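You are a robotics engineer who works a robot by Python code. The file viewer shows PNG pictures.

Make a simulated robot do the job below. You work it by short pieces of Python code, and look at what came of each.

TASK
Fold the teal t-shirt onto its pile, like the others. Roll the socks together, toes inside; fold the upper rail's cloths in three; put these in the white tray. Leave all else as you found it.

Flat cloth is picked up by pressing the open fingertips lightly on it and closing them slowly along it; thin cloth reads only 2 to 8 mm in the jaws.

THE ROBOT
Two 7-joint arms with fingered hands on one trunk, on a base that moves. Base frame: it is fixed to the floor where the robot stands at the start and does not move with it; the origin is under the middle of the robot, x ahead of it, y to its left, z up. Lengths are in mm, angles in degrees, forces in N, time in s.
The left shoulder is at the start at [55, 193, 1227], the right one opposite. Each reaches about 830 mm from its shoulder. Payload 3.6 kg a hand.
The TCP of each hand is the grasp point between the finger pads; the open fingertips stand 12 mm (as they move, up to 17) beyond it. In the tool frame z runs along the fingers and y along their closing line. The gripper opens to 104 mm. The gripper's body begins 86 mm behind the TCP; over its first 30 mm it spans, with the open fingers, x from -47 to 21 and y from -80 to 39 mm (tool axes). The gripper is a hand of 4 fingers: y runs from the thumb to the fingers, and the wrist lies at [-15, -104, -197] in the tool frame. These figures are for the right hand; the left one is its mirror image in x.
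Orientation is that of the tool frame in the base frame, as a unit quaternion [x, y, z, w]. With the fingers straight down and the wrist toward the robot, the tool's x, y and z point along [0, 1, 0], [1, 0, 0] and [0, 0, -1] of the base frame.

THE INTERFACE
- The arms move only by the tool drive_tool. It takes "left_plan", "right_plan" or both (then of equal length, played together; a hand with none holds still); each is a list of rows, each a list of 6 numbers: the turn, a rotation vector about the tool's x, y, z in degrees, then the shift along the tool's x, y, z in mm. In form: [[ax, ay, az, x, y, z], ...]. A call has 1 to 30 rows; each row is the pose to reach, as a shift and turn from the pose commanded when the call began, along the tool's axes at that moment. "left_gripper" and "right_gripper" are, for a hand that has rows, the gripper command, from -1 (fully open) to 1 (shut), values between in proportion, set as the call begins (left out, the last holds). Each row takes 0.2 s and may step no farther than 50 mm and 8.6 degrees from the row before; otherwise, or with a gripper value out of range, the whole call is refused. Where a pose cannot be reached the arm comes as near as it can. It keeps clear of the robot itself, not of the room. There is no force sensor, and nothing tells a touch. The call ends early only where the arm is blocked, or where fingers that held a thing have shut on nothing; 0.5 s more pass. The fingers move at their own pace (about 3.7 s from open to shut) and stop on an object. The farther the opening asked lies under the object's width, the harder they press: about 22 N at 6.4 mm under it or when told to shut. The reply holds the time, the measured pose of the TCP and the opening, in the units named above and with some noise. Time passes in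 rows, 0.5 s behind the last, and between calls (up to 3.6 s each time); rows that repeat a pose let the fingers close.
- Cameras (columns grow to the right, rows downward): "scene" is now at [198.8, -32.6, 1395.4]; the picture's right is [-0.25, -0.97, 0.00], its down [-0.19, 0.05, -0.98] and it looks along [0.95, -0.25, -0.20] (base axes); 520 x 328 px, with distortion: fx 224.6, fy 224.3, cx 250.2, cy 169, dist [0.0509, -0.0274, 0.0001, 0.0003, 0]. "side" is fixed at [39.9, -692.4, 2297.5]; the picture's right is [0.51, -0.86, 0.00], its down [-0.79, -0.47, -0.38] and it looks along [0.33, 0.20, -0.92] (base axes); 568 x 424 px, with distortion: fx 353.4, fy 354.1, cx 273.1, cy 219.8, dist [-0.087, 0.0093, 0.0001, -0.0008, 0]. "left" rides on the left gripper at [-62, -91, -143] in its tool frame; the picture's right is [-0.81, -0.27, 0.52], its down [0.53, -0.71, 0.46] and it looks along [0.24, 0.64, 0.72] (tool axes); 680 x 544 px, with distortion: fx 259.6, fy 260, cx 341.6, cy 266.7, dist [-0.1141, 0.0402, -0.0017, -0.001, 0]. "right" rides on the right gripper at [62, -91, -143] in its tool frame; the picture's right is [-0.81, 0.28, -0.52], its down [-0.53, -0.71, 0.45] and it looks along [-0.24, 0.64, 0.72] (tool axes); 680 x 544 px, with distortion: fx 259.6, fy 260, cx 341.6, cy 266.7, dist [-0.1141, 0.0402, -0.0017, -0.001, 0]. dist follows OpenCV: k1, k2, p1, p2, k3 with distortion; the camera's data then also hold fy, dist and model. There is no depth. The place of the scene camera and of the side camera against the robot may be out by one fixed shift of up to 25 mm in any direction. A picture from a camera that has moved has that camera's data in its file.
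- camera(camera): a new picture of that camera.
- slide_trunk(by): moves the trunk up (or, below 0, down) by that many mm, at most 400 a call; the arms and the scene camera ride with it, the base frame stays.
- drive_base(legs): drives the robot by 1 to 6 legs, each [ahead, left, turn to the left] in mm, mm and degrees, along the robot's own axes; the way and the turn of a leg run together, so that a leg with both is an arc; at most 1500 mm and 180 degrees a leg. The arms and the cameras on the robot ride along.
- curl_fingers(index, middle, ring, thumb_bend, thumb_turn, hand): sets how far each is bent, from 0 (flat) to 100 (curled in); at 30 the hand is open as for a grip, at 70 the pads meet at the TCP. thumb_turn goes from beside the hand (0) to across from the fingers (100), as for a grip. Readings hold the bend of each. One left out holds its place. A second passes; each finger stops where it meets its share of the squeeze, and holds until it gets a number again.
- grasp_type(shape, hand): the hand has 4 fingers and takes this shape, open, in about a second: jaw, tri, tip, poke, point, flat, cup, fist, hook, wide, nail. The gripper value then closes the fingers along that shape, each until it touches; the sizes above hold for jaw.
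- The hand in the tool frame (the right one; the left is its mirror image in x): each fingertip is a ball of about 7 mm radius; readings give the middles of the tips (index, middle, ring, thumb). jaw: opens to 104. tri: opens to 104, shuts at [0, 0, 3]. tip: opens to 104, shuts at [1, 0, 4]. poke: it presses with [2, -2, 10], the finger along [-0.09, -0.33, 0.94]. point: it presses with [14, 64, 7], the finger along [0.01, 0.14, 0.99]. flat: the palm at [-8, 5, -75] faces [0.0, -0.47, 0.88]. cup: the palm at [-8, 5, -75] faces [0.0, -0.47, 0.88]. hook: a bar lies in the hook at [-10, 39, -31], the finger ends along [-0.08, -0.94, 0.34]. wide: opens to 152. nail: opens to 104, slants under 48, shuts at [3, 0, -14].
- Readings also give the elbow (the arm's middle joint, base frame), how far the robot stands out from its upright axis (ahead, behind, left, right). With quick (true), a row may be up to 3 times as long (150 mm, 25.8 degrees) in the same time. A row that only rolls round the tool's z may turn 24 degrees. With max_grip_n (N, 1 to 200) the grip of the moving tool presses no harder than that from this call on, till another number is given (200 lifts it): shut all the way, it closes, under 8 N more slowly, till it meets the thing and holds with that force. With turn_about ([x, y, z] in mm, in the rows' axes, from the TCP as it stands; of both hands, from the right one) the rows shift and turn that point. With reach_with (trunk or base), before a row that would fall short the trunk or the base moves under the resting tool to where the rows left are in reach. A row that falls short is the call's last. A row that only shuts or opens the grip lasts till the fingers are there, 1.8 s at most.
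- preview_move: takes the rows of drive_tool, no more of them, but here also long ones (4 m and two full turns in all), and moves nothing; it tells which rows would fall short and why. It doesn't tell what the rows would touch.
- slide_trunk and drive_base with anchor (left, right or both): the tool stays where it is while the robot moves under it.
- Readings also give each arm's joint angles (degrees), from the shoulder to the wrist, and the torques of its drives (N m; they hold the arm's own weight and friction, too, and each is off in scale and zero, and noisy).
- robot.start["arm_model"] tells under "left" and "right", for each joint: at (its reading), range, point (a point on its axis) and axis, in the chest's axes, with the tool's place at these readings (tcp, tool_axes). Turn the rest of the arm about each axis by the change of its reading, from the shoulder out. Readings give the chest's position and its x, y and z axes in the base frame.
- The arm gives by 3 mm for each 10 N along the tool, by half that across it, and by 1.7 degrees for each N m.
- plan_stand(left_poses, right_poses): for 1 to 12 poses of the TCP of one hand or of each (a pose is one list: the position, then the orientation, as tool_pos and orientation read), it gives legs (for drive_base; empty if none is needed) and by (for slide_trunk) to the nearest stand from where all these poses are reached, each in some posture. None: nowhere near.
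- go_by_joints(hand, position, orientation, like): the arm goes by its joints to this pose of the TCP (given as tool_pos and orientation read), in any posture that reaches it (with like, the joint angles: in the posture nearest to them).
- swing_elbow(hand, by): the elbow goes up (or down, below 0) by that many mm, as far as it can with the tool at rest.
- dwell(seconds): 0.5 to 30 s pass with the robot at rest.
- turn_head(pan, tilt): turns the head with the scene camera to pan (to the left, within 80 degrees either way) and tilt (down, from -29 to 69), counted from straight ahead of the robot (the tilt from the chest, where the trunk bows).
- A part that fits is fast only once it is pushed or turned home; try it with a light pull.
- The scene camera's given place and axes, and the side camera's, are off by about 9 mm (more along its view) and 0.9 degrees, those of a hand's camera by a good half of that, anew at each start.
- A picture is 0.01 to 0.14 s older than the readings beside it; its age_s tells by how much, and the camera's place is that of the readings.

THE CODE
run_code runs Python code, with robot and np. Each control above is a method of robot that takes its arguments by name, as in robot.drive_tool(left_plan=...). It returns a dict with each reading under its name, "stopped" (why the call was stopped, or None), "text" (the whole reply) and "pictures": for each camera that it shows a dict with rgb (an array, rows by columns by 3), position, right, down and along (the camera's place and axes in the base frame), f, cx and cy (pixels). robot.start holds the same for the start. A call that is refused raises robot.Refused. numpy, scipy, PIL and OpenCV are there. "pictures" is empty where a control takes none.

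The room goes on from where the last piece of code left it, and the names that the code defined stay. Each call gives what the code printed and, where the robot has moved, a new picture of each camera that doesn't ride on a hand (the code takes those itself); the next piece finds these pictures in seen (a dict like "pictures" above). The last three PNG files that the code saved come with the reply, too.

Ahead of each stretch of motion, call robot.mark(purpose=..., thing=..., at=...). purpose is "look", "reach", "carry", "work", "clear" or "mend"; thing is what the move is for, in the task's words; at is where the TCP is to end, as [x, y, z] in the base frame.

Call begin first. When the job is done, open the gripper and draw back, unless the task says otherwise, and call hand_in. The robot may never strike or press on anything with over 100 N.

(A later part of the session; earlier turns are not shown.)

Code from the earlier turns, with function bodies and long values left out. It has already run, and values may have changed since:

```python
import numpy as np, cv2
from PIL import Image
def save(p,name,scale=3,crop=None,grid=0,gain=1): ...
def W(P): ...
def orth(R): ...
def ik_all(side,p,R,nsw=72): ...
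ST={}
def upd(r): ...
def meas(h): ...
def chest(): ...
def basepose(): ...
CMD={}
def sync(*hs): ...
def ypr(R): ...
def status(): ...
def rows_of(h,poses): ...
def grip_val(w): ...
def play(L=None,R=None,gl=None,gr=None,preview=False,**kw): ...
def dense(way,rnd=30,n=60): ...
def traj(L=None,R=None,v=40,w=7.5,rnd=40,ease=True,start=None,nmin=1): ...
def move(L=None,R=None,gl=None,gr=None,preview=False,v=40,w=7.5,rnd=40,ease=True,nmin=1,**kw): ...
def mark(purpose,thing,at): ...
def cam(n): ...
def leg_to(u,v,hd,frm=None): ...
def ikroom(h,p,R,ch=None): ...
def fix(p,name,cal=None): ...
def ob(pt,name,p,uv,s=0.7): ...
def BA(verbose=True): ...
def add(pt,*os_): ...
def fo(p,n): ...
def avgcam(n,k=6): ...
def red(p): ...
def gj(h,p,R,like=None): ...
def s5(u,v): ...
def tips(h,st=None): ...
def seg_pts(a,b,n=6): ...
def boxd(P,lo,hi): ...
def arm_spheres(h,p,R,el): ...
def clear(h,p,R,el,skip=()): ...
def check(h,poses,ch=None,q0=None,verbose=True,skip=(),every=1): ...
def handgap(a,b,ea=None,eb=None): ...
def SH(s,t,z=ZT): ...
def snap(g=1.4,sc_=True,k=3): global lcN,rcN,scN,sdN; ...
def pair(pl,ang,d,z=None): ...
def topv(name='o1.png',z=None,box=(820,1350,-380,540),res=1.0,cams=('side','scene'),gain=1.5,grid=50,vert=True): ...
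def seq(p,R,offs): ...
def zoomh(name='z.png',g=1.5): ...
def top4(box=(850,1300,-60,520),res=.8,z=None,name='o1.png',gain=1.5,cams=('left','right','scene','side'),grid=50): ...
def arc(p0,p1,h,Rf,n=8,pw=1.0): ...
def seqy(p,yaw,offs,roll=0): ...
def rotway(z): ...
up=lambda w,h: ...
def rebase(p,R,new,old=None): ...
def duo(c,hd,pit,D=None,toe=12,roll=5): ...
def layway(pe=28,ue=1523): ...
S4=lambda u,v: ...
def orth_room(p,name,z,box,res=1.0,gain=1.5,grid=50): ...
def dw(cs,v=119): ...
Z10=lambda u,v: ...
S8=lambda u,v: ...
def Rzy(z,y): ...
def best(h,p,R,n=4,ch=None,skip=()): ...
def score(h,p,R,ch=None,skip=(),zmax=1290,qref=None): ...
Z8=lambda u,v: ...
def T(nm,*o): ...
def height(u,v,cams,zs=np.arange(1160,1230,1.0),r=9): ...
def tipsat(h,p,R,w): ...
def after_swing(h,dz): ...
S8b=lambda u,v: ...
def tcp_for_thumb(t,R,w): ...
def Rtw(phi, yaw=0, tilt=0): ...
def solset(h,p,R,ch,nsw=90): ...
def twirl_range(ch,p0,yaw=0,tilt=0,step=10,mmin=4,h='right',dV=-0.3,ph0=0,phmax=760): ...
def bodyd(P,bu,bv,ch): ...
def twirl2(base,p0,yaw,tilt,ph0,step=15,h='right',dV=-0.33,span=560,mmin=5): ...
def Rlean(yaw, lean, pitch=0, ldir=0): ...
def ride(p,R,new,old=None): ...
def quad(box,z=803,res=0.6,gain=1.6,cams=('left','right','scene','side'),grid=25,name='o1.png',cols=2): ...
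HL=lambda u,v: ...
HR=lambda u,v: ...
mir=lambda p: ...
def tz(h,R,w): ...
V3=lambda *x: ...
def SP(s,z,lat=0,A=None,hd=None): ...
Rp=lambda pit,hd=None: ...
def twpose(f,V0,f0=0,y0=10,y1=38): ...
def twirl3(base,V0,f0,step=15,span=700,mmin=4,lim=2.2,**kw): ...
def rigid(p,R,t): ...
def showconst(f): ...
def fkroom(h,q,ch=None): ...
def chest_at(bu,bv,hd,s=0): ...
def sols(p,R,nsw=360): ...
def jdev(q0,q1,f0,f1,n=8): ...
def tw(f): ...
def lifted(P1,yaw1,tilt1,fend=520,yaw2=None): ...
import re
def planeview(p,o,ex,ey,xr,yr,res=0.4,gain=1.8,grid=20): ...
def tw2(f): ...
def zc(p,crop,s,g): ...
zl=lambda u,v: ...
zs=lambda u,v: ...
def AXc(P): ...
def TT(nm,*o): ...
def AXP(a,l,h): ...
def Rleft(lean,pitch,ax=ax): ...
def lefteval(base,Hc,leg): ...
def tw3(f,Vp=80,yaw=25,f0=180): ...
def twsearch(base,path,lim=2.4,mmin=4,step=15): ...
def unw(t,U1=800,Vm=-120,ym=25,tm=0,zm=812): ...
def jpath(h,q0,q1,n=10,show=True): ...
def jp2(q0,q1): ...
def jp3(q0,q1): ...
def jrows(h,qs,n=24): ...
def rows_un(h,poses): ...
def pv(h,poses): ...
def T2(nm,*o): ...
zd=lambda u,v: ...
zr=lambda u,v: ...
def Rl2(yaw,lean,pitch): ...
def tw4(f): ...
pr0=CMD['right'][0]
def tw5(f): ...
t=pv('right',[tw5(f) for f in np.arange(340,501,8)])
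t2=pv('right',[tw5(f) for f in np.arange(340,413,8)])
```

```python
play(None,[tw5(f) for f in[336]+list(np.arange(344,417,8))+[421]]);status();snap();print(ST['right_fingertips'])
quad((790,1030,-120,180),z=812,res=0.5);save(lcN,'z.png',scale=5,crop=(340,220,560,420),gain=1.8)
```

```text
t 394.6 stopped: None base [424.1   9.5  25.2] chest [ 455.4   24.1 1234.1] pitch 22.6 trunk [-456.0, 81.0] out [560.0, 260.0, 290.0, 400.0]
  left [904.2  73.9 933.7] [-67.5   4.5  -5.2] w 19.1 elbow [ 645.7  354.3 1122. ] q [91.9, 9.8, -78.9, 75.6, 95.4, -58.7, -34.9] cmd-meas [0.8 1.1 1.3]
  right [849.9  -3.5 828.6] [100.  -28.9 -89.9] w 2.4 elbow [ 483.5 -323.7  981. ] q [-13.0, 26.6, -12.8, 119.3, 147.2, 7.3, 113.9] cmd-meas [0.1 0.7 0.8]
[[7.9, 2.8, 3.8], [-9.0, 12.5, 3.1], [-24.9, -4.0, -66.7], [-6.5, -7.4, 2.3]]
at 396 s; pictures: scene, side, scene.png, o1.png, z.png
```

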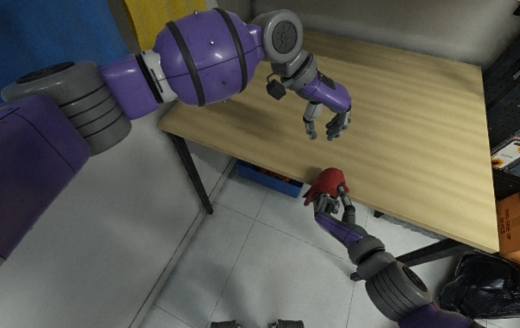

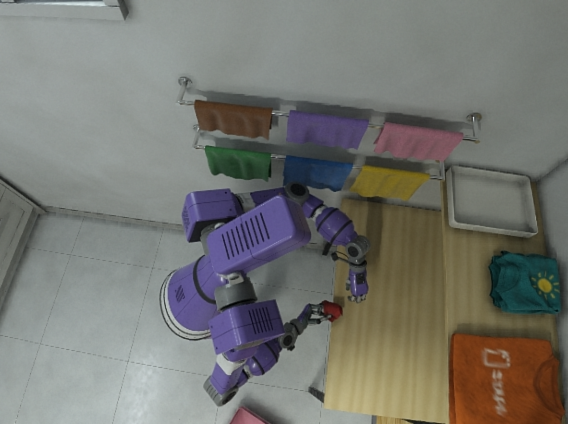

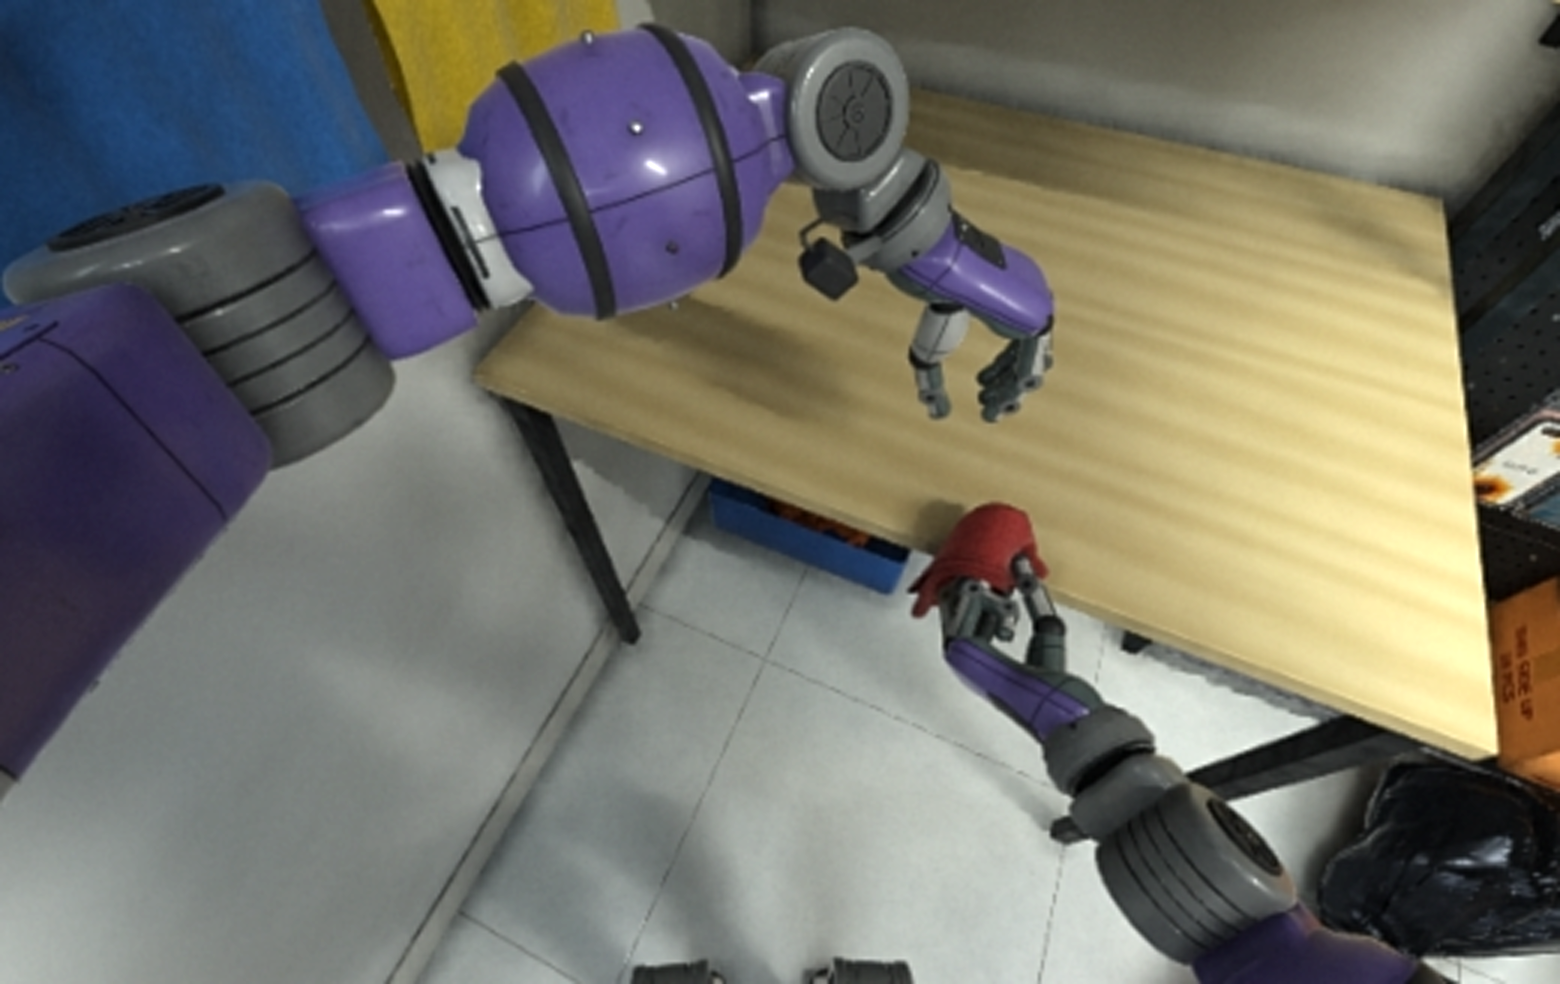

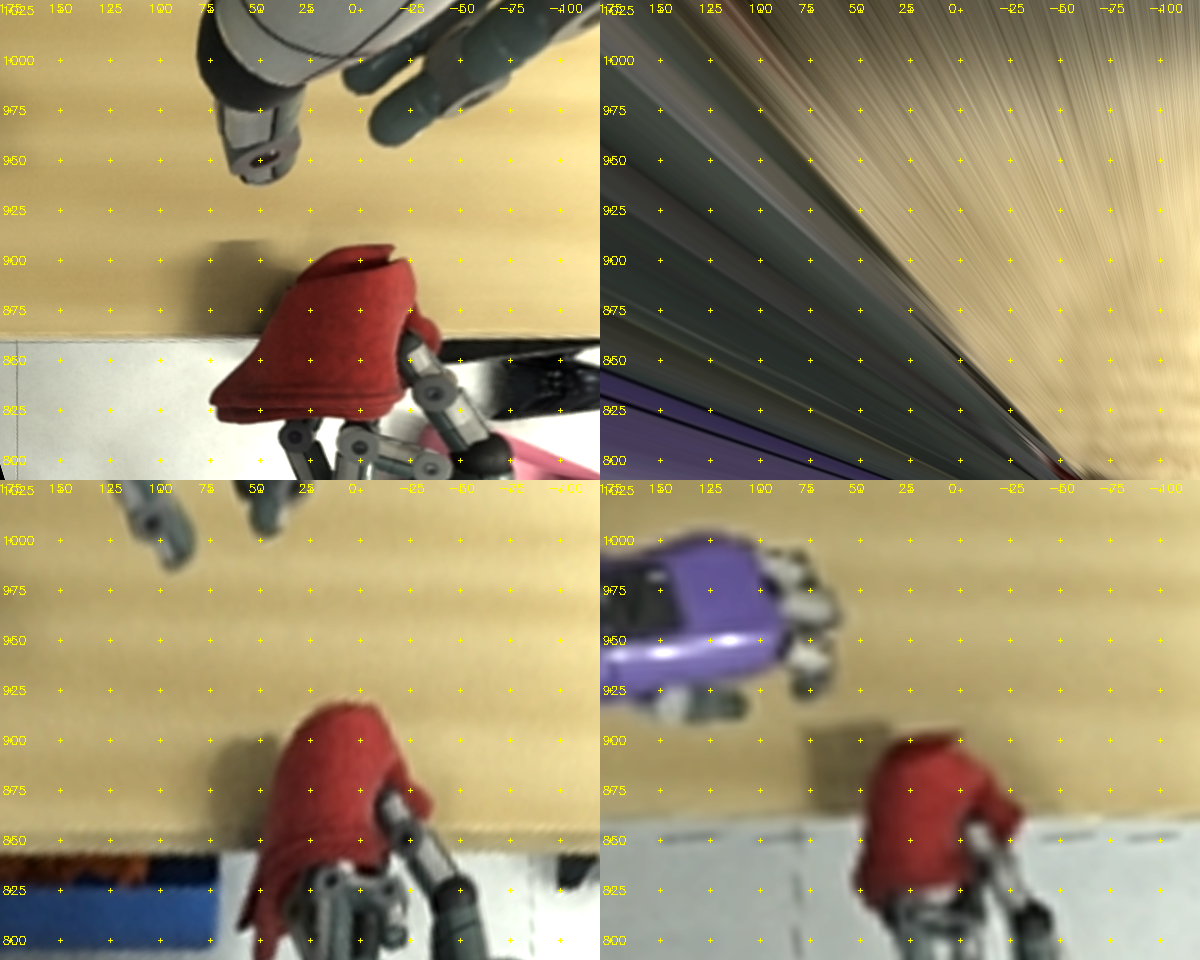

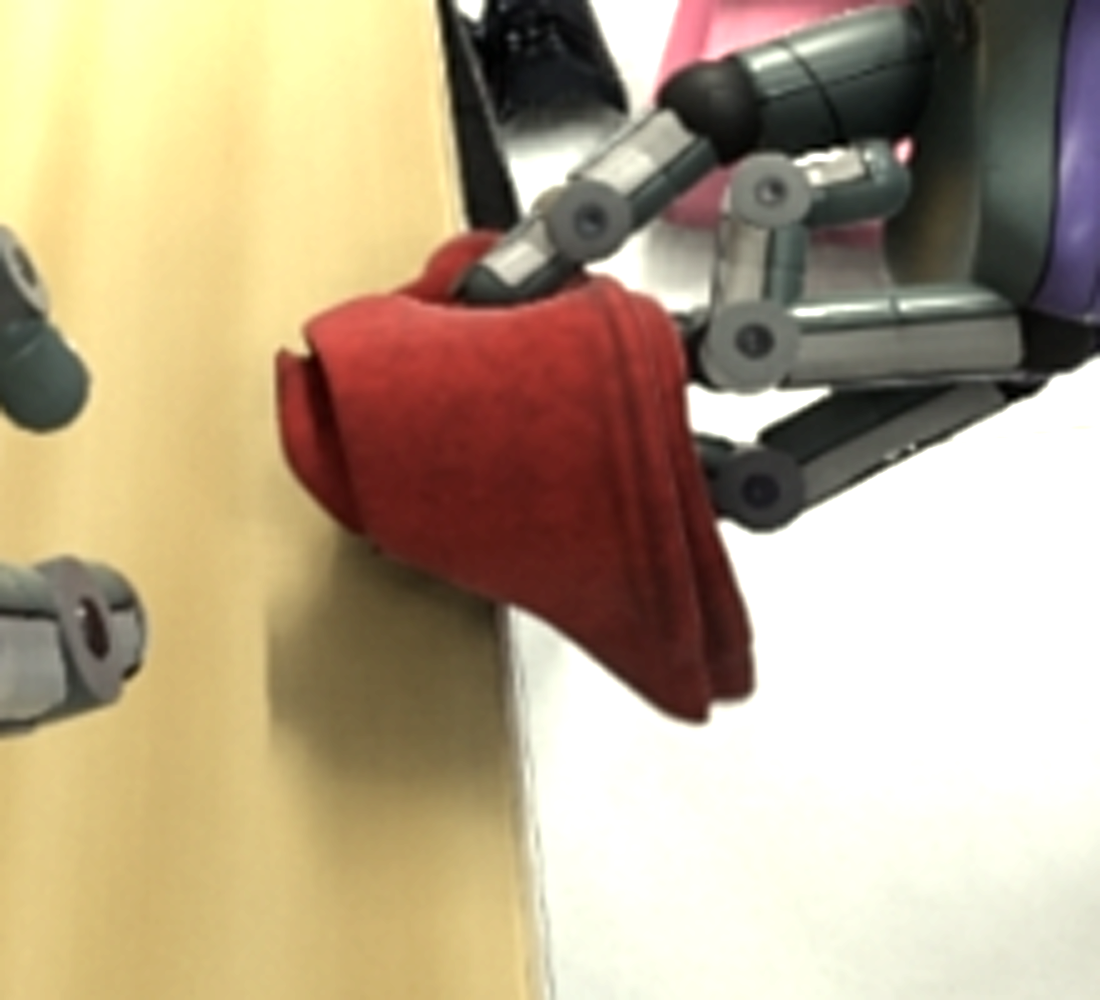

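```python
pr_=avgcam('right',8);pl_=avgcam('left',6);ps_=avgcam('scene',6);pd_=avgcam('side',6)
fl,fr,fs,fd=fix(pl_,'left'),fix(pr_,'right'),fix(ps_,'scene'),fix(pd_,'side')
save(pr_,'z.png',scale=5,crop=(220,180,440,400),gain=2.0,grid=20)
save(ps_,'z2.png',scale=14,crop=(295,160,365,220),grid=10,gain=1.8)
Image.fromarray(planeview(fr,V3(845,0,0),[0,-1,0],[0,0,1],(-90,70),(740,890),res=0.17,gain=2.4,grid=10)).save('z3.png')
print(W(fr['position']))
```

```text
[ 725.8 -133.1  819.2]
at 396 s; pictures: z.png, z2.png, z3.png
```

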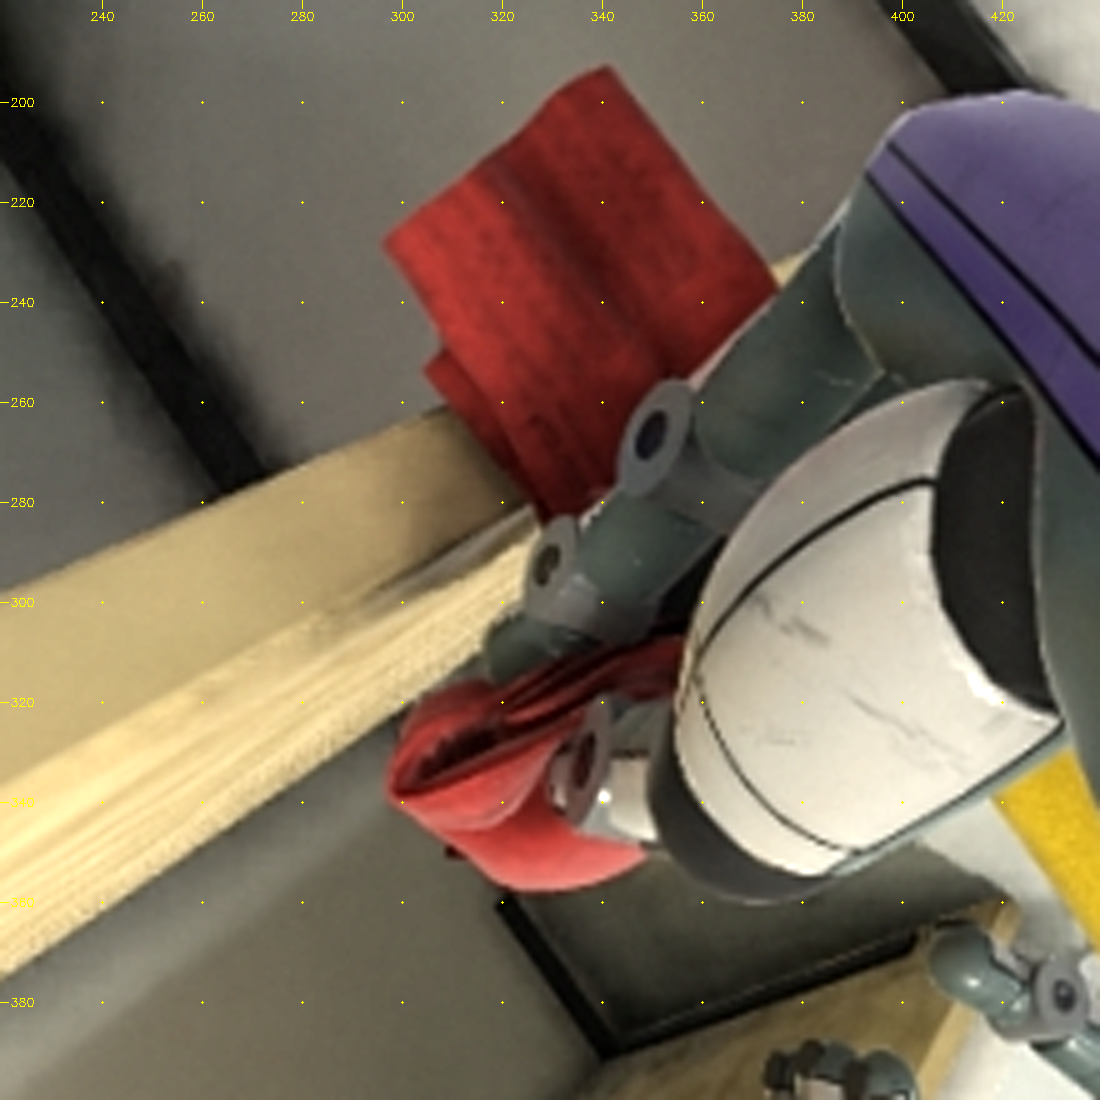

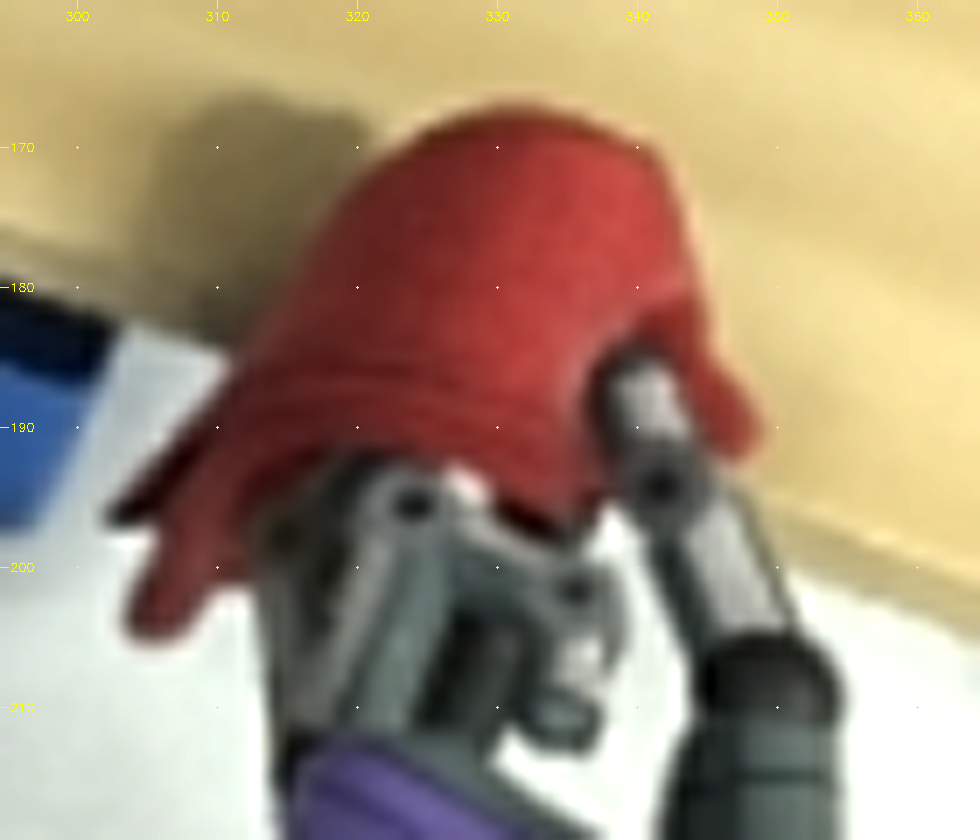

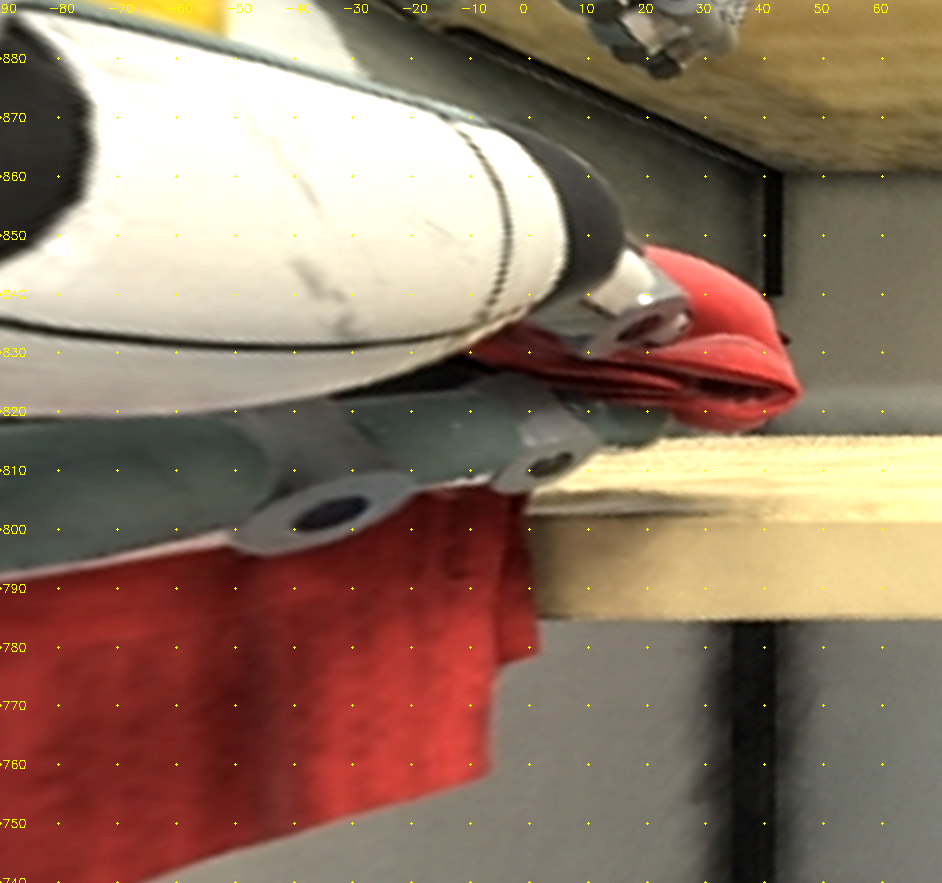

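```python
def tw6(f,z1=880,V1=-25,yaw1=14):
    g=(f-421)/60;k=min(g,1)
    return V3(850+6*k,-2.7+(V1+2.7)*k,829.4+(z1-829.4)*k),Rtw(f,10+(yaw1-10)*k)
best_=None
for fe in(509,501,493,485):
    P=[tw6(f) for f in np.arange(429,fe+1,8)];t=pv('right',P);print(fe,t)
    if t=='ok': best_=fe;break
```

```text
509 ok
at 396 s; pictures: scene, side
```

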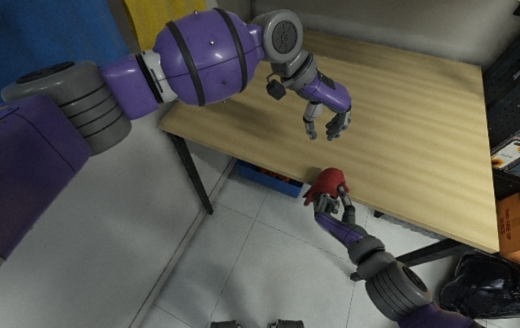

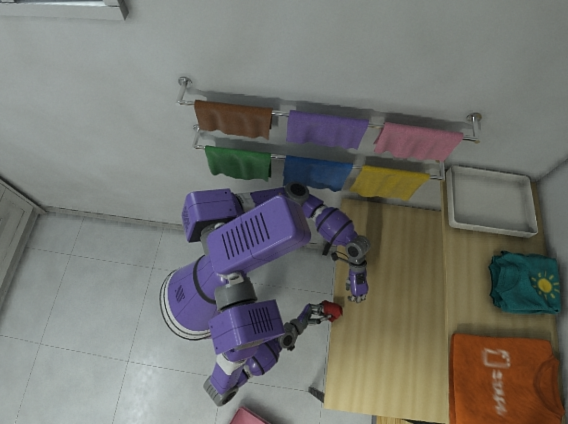

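```python
def tw6(f):
    g=(f-421)/84
    return V3(np.interp(g,[0,.45,1],[850,851,882]),-2.7-22*g,np.interp(g,[0,.55,1],[829.4,880,888])),Rtw(f,10+4*g)
P=[tw6(f) for f in[425]+list(np.arange(433,498,8))+[502,505]];t=pv('right',P);print(t)
if t=='ok':
    play(None,P);status();snap();print(ST['right_fingertips'])
    pr_=avgcam('right',8);pl_=avgcam('left',6);ps_=avgcam('scene',6);pd_=avgcam('side',6)
    fl,fr,fs,fd=fix(pl_,'left'),fix(pr_,'right'),fix(ps_,'scene'),fix(pd_,'side')
    Image.fromarray(np.hstack([zc(pl_,(340,200,520,380),5,2.0),zc(pr_,(240,220,420,400),5,2.2)])).save('z.png')
    Image.fromarray(np.hstack([zc(ps_,(320,135,395,210),12,1.8),zc(pd_,(305,290,365,350),15,1.6)])).save('z2.png')
```

```text
ok
t 398.4 stopped: None base [424.1   9.5  25.2] chest [ 455.2   24.  1235.1] pitch 22.4 trunk [-456.0, 81.0] out [560.0, 260.0, 290.0, 330.0]
  left [904.3  74.  933.5] [-67.5   4.5  -5.2] w 19.1 elbow [ 645.3  353.3 1122. ] q [91.7, 9.8, -79.0, 75.4, 95.4, -58.7, -35.1] cmd-meas [0.7 1.  1.5]
  right [882.1 -24.9 886.6] [103.4  55.  -89.5] w 2.4 elbow [ 457.2 -212.9  938. ] q [-4.9, 3.4, 8.4, 96.3, 165.1, -53.4, 162.9] cmd-meas [-0.1  0.2  1.4]
[[7.9, 2.8, 3.8], [-9.0, 12.5, 3.1], [-24.9, -4.0, -66.7], [-6.5, -7.4, 2.3]]
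at 399 s; pictures: scene, side, scene.png, z.png, z2.png
```

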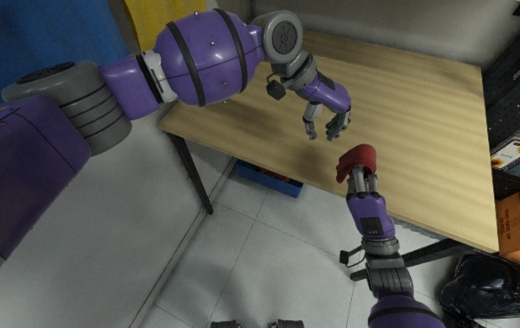

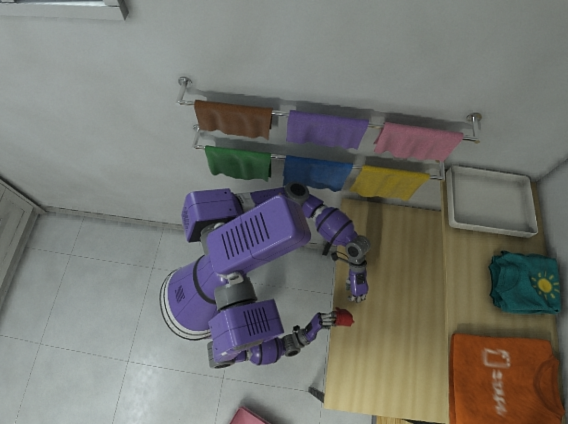

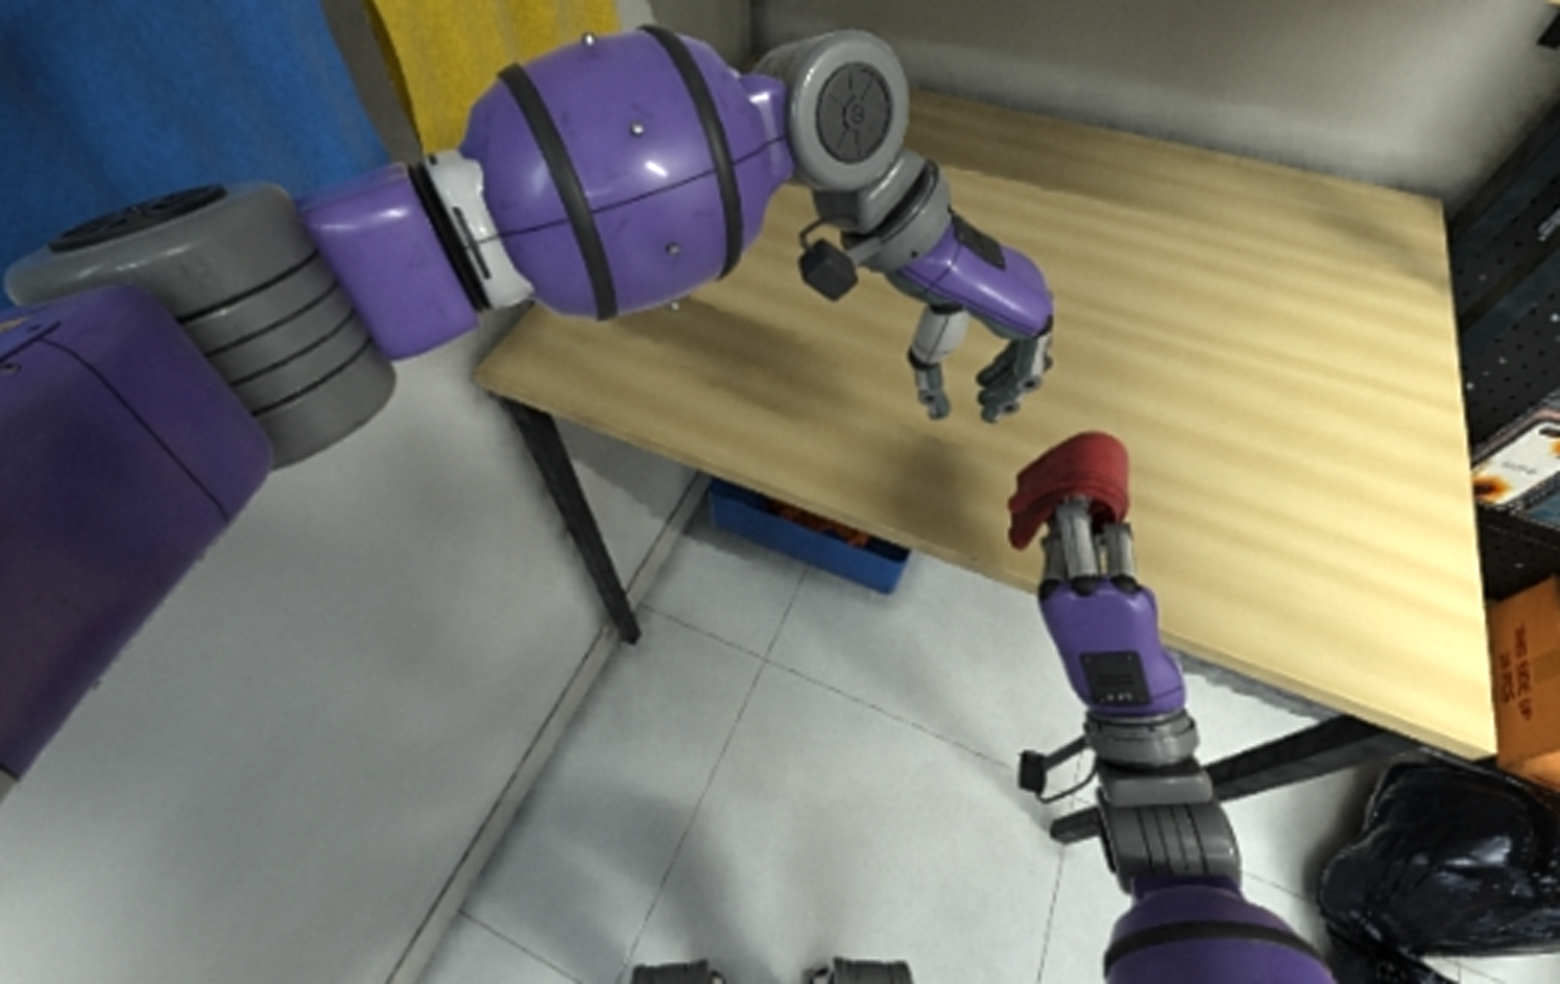

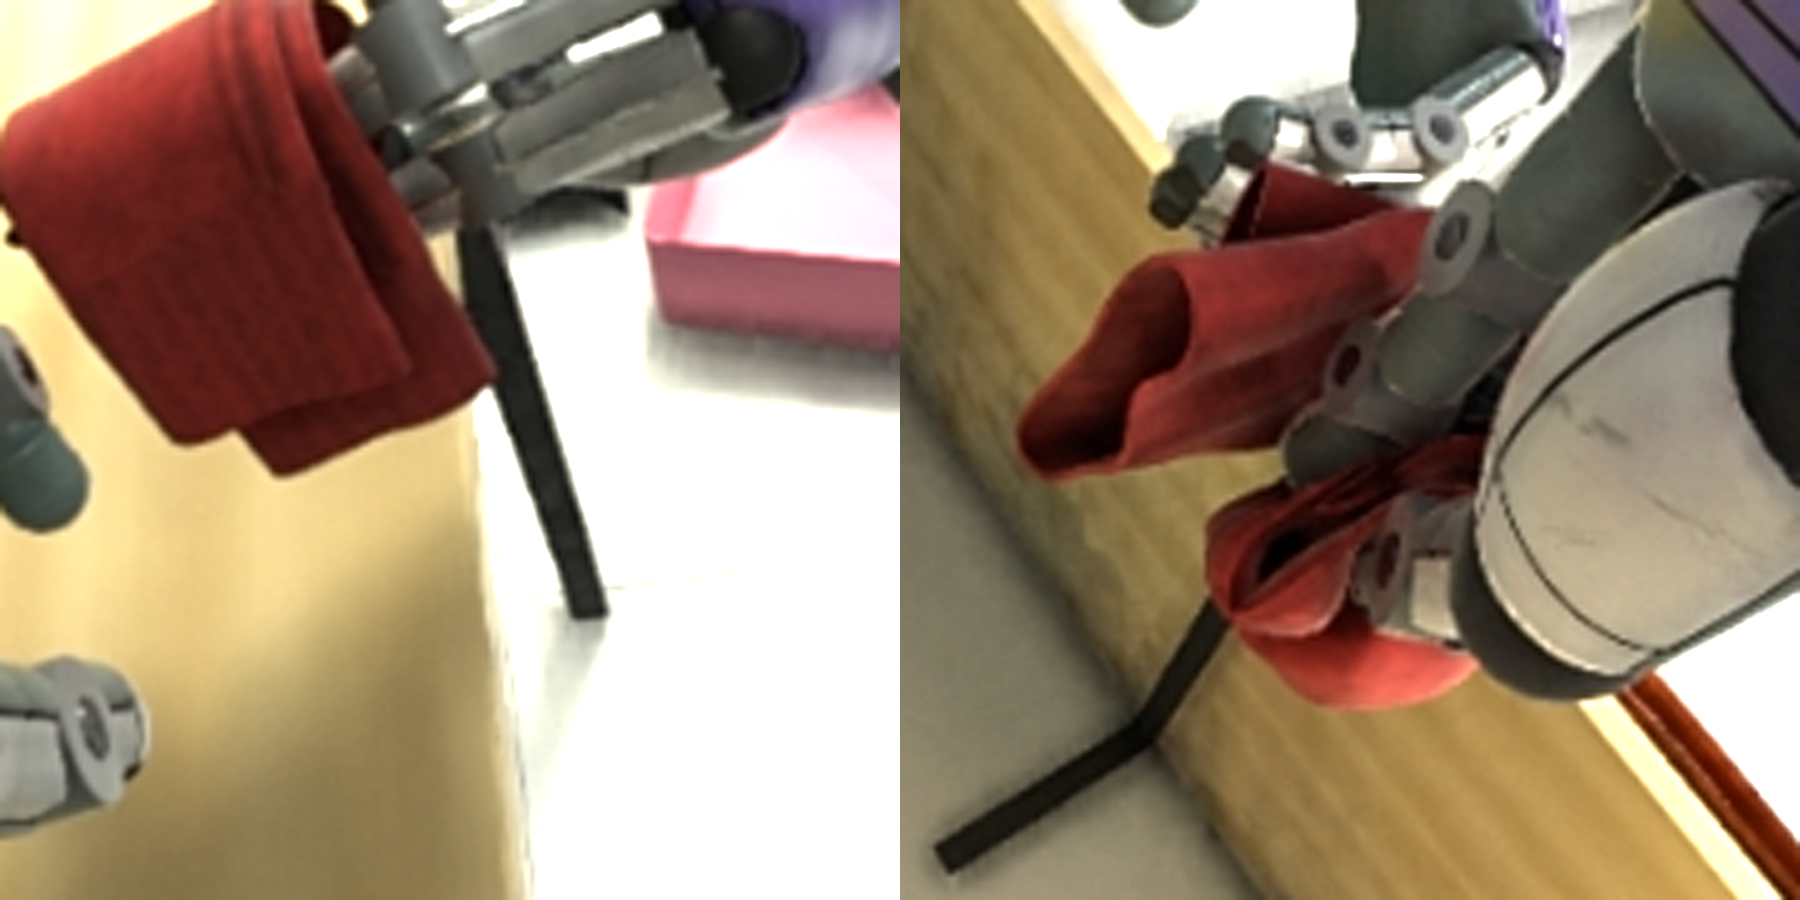

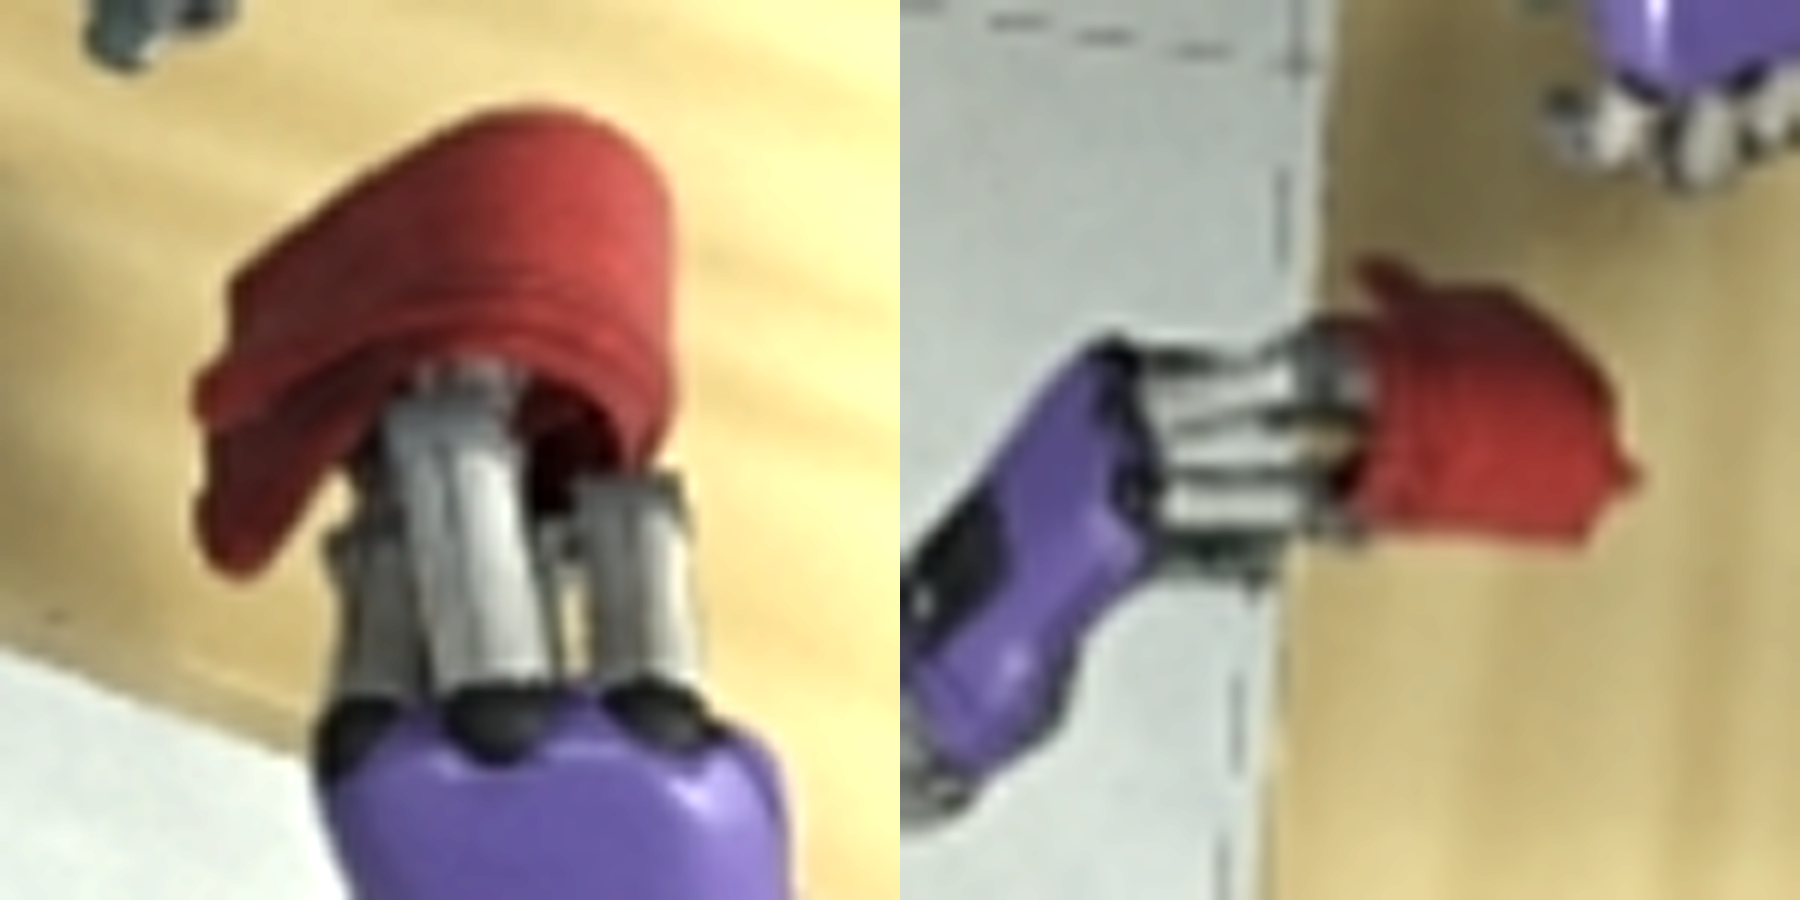

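```python
pR,RR=meas('right');ax=V3(np.cos(np.radians(14)),np.sin(np.radians(14)),0);lf=V3(-ax[1],ax[0],0)
zl=lambda u,v:(340+u/5-.5,200+v/5-.5); zr=lambda u,v:(240+(u-900)/5-.5,220+v/5-.5); zs=lambda u,v:(320+u/12-.5,135+v/12-.5); zd=lambda u,v:(305+(u-900)/15-.5,290+v/15-.5)
TT('inner cuff near',(fl,zl(495,378)),(fs,zs(235,575)))
TT('inner cuff near',(fl,zl(495,378)),(fr,zr(1170,260)))
TT('inner cuff far',(fl,zl(283,475)),(fr,zr(1022,440)))
TT('outer cuff near',(fl,zl(410,368)),(fr,zr(1268,165)))
TT('outer cuff near',(fl,zl(410,368)),(fs,zs(200,410)))
TT('outer cuff far',(fl,zl(180,442)),(fs,zs(235,290)))
TT('far tip',(fl,zl(10,238)),(fd,zd(1635,475)))
print('tips',[AXc(pR+RR@np.array(t)).round() for t in ST['right_fingertips']])
Image.fromarray(np.hstack([planeview(fl,pR+25*lf,ax,[0,0,1],(-60,70),(-70,70),res=0.2,grid=10),planeview(fd,pR+[0,0,10],ax,lf,(-60,70),(-70,70),res=0.2,grid=10),planeview(fs,pR-20*ax,-lf,[0,0,1],(-65,65),(-70,70),res=0.2,grid=10)])).save('z.png')
save(pl_,'z2.png',scale=5,crop=(310,160,500,320),gain=2.2)
print(AXc(W(fl['position'])),AXc(W(fs['position'])),AXc(W(fd['position'])))
```

```text
inner cuff near [852.5  -1.9 851.3] axial/left/up [-23.1  29.5 -35.3] err [2.1 2.1]
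inner cuff near [850.5   3.4 856.8] axial/left/up [-23.8  35.2 -29.8] err [0.4 0.4]
inner cuff far [894.6  11.7 850. ] axial/left/up [ 21.   32.5 -36.6] err [1.3 1.3]
outer cuff near [860.6  18.  886.1] axial/left/up [-10.5  46.9  -0.5] err [0.5 0.5]
outer cuff near [861.6  17.1 885.9] axial/left/up [-9.7 45.8 -0.7] err [1.5 1.5]
outer cuff far [908.8  13.2 866.6] axial/left/up [ 35.2  30.6 -20. ] err [1.1 1.1]
far tip [937.8 -28.4 892.2] axial/left/up [ 53.2 -16.8   5.6] err [1.3 1.3]
tips [array([ 4.,  8., -2.]), array([ 3., -0., 15.]), array([-67., -22.,  11.]), array([  2., -10.,  -2.])]
[-13.4 180.2 181.2] [-299.1  178.2  426.7] [-265.9 -146.2 1391.7]
at 399 s; pictures: z.png, z2.png
```

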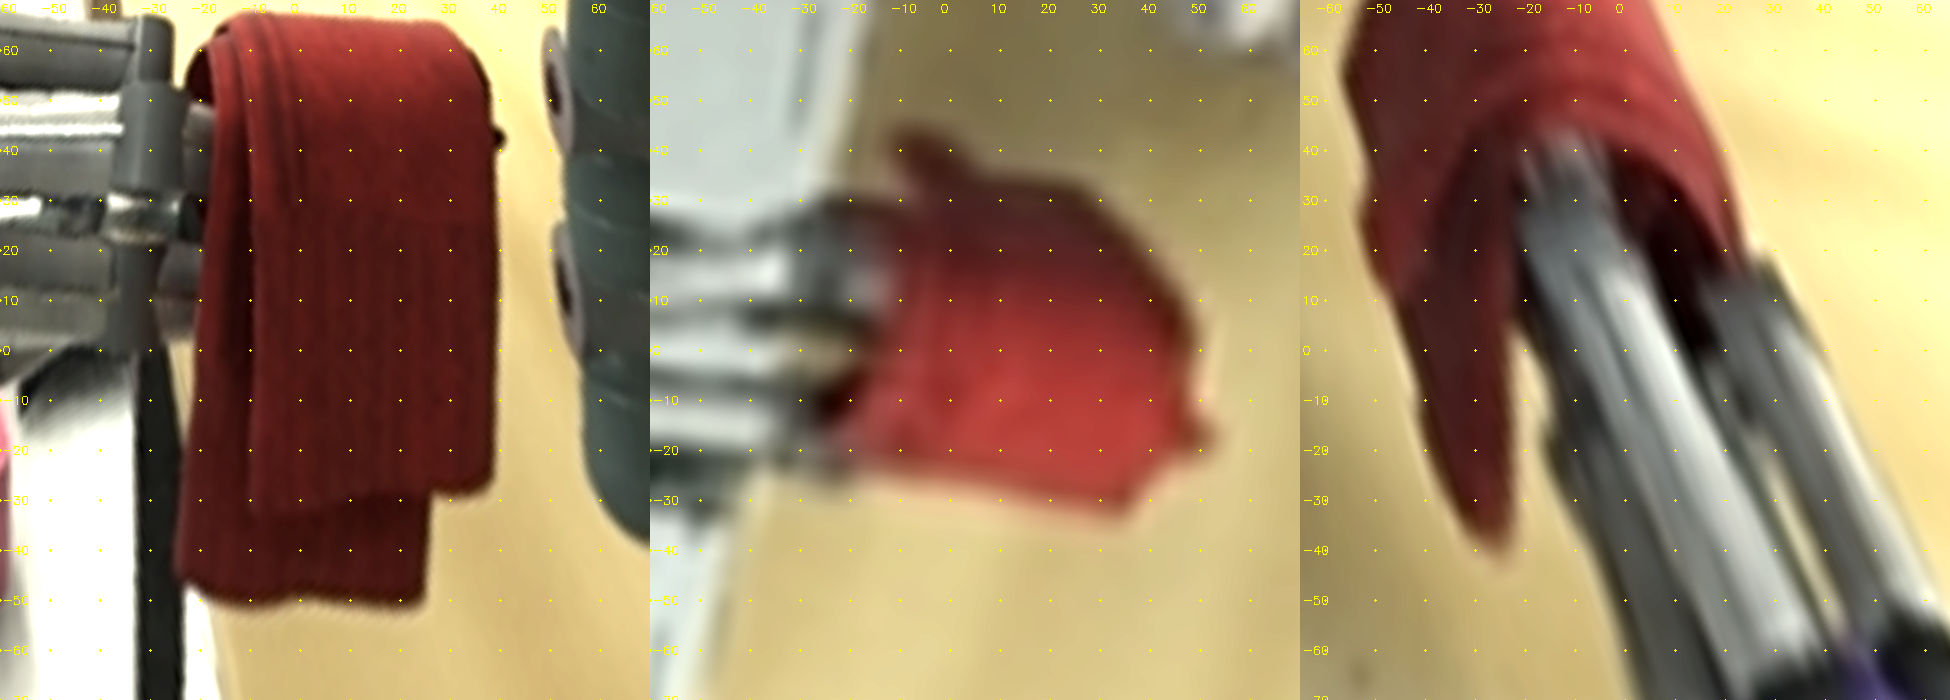

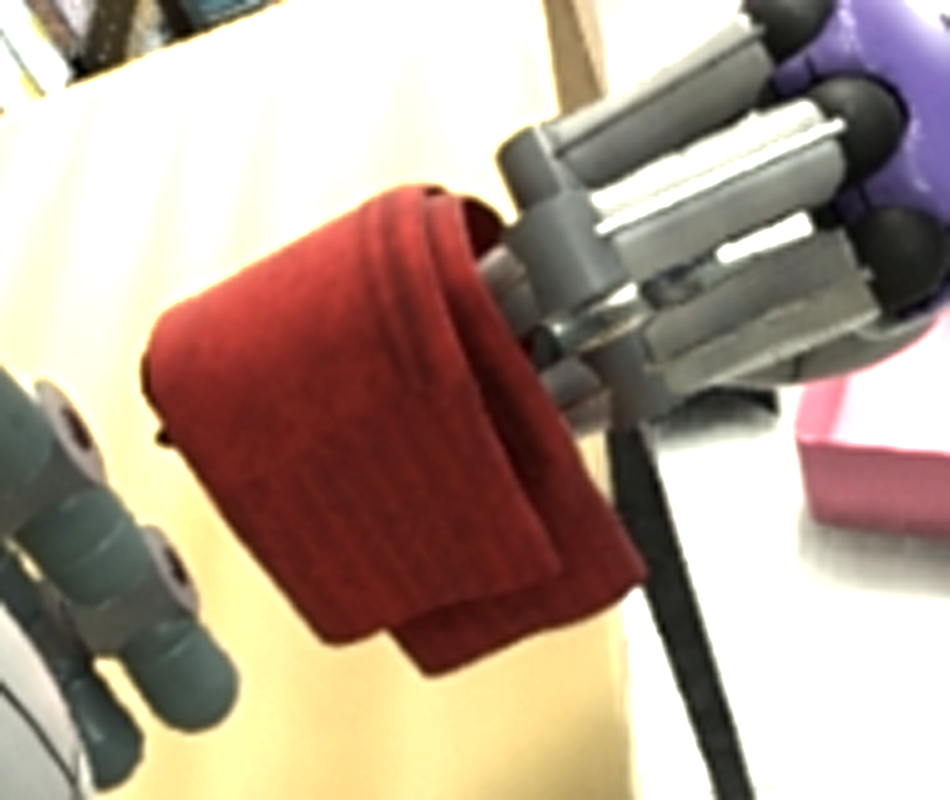

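```python
RG=Rl2(-76,3,8);G=AXP(24,2,9)
way=[(V3(912,45,962),Rl2(-71,4,6)),(G-58*RG[:,2]+[0,0,4],RG),(G,RG)]
L,_=traj(way,None,v=[16,16,12],rnd=18);print(len(L),pv('left',L));w,_=check('left',L,every=4)
mark('reach','sock roll',G)
play(L,None,gl=grip_val(84));status();snap()
print([AXc(meas('left')[0]+meas('left')[1]@np.array(t)).round() for t in ST['left_fingertips']])
Image.fromarray(np.hstack([zc(scN,(320,125,410,215),10,1.8),zc(lcN,(280,230,480,430),4.5,2.0)])).save('z.png')
```

```text
12 ok
l 0 [906.  69. 940.] [-68.   5.  -5.] d 511 q [ 93.   9. -80.  75.  97. -58. -36.] el [ 648.  353. 1128.] m 32 clr 35 low 5
l 4 [909.  15. 959.] [-73.   7.  -3.] d 519 q [ 92.   2. -76.  72.  95. -60. -37.] el [ 665.  317. 1125.] m 25 clr 71 low 5
l 8 [905. -13. 924.] [-76.   8.  -3.] d 529 q [ 87.  -2. -77.  68.  92. -58. -41.] el [ 664.  292. 1102.] m 21 clr 96 low 5
t 401.6 stopped: None base [424.1   9.5  25.2] chest [ 455.4   24.1 1234.3] pitch 22.5 trunk [-456.0, 81.0] out [540.0, 260.0, 260.0, 330.0]
  left [904.5 -18.1 893.9] [-75.3   7.8  -3.4] w 86.0 elbow [ 667.7  287.6 1105. ] q [88.8, -2.9, -84.0, 64.9, 98.1, -52.5, -44.6] cmd-meas [0.4 0.9 1.7]
  right [881.9 -24.7 886.7] [103.3  54.9 -89.5] w 2.4 elbow [ 457.2 -212.9  937. ] q [-5.0, 3.4, 8.4, 96.6, 165.0, -53.2, 162.9] cmd-meas [0.1 0.  1.3]
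[array([ 18., -48.,  10.]), array([ 34., -48.,   9.]), array([ 51., -48.,  13.]), array([23., 51., -3.])]
at 402 s; pictures: scene, side, h.png, scene.png, z.png
```

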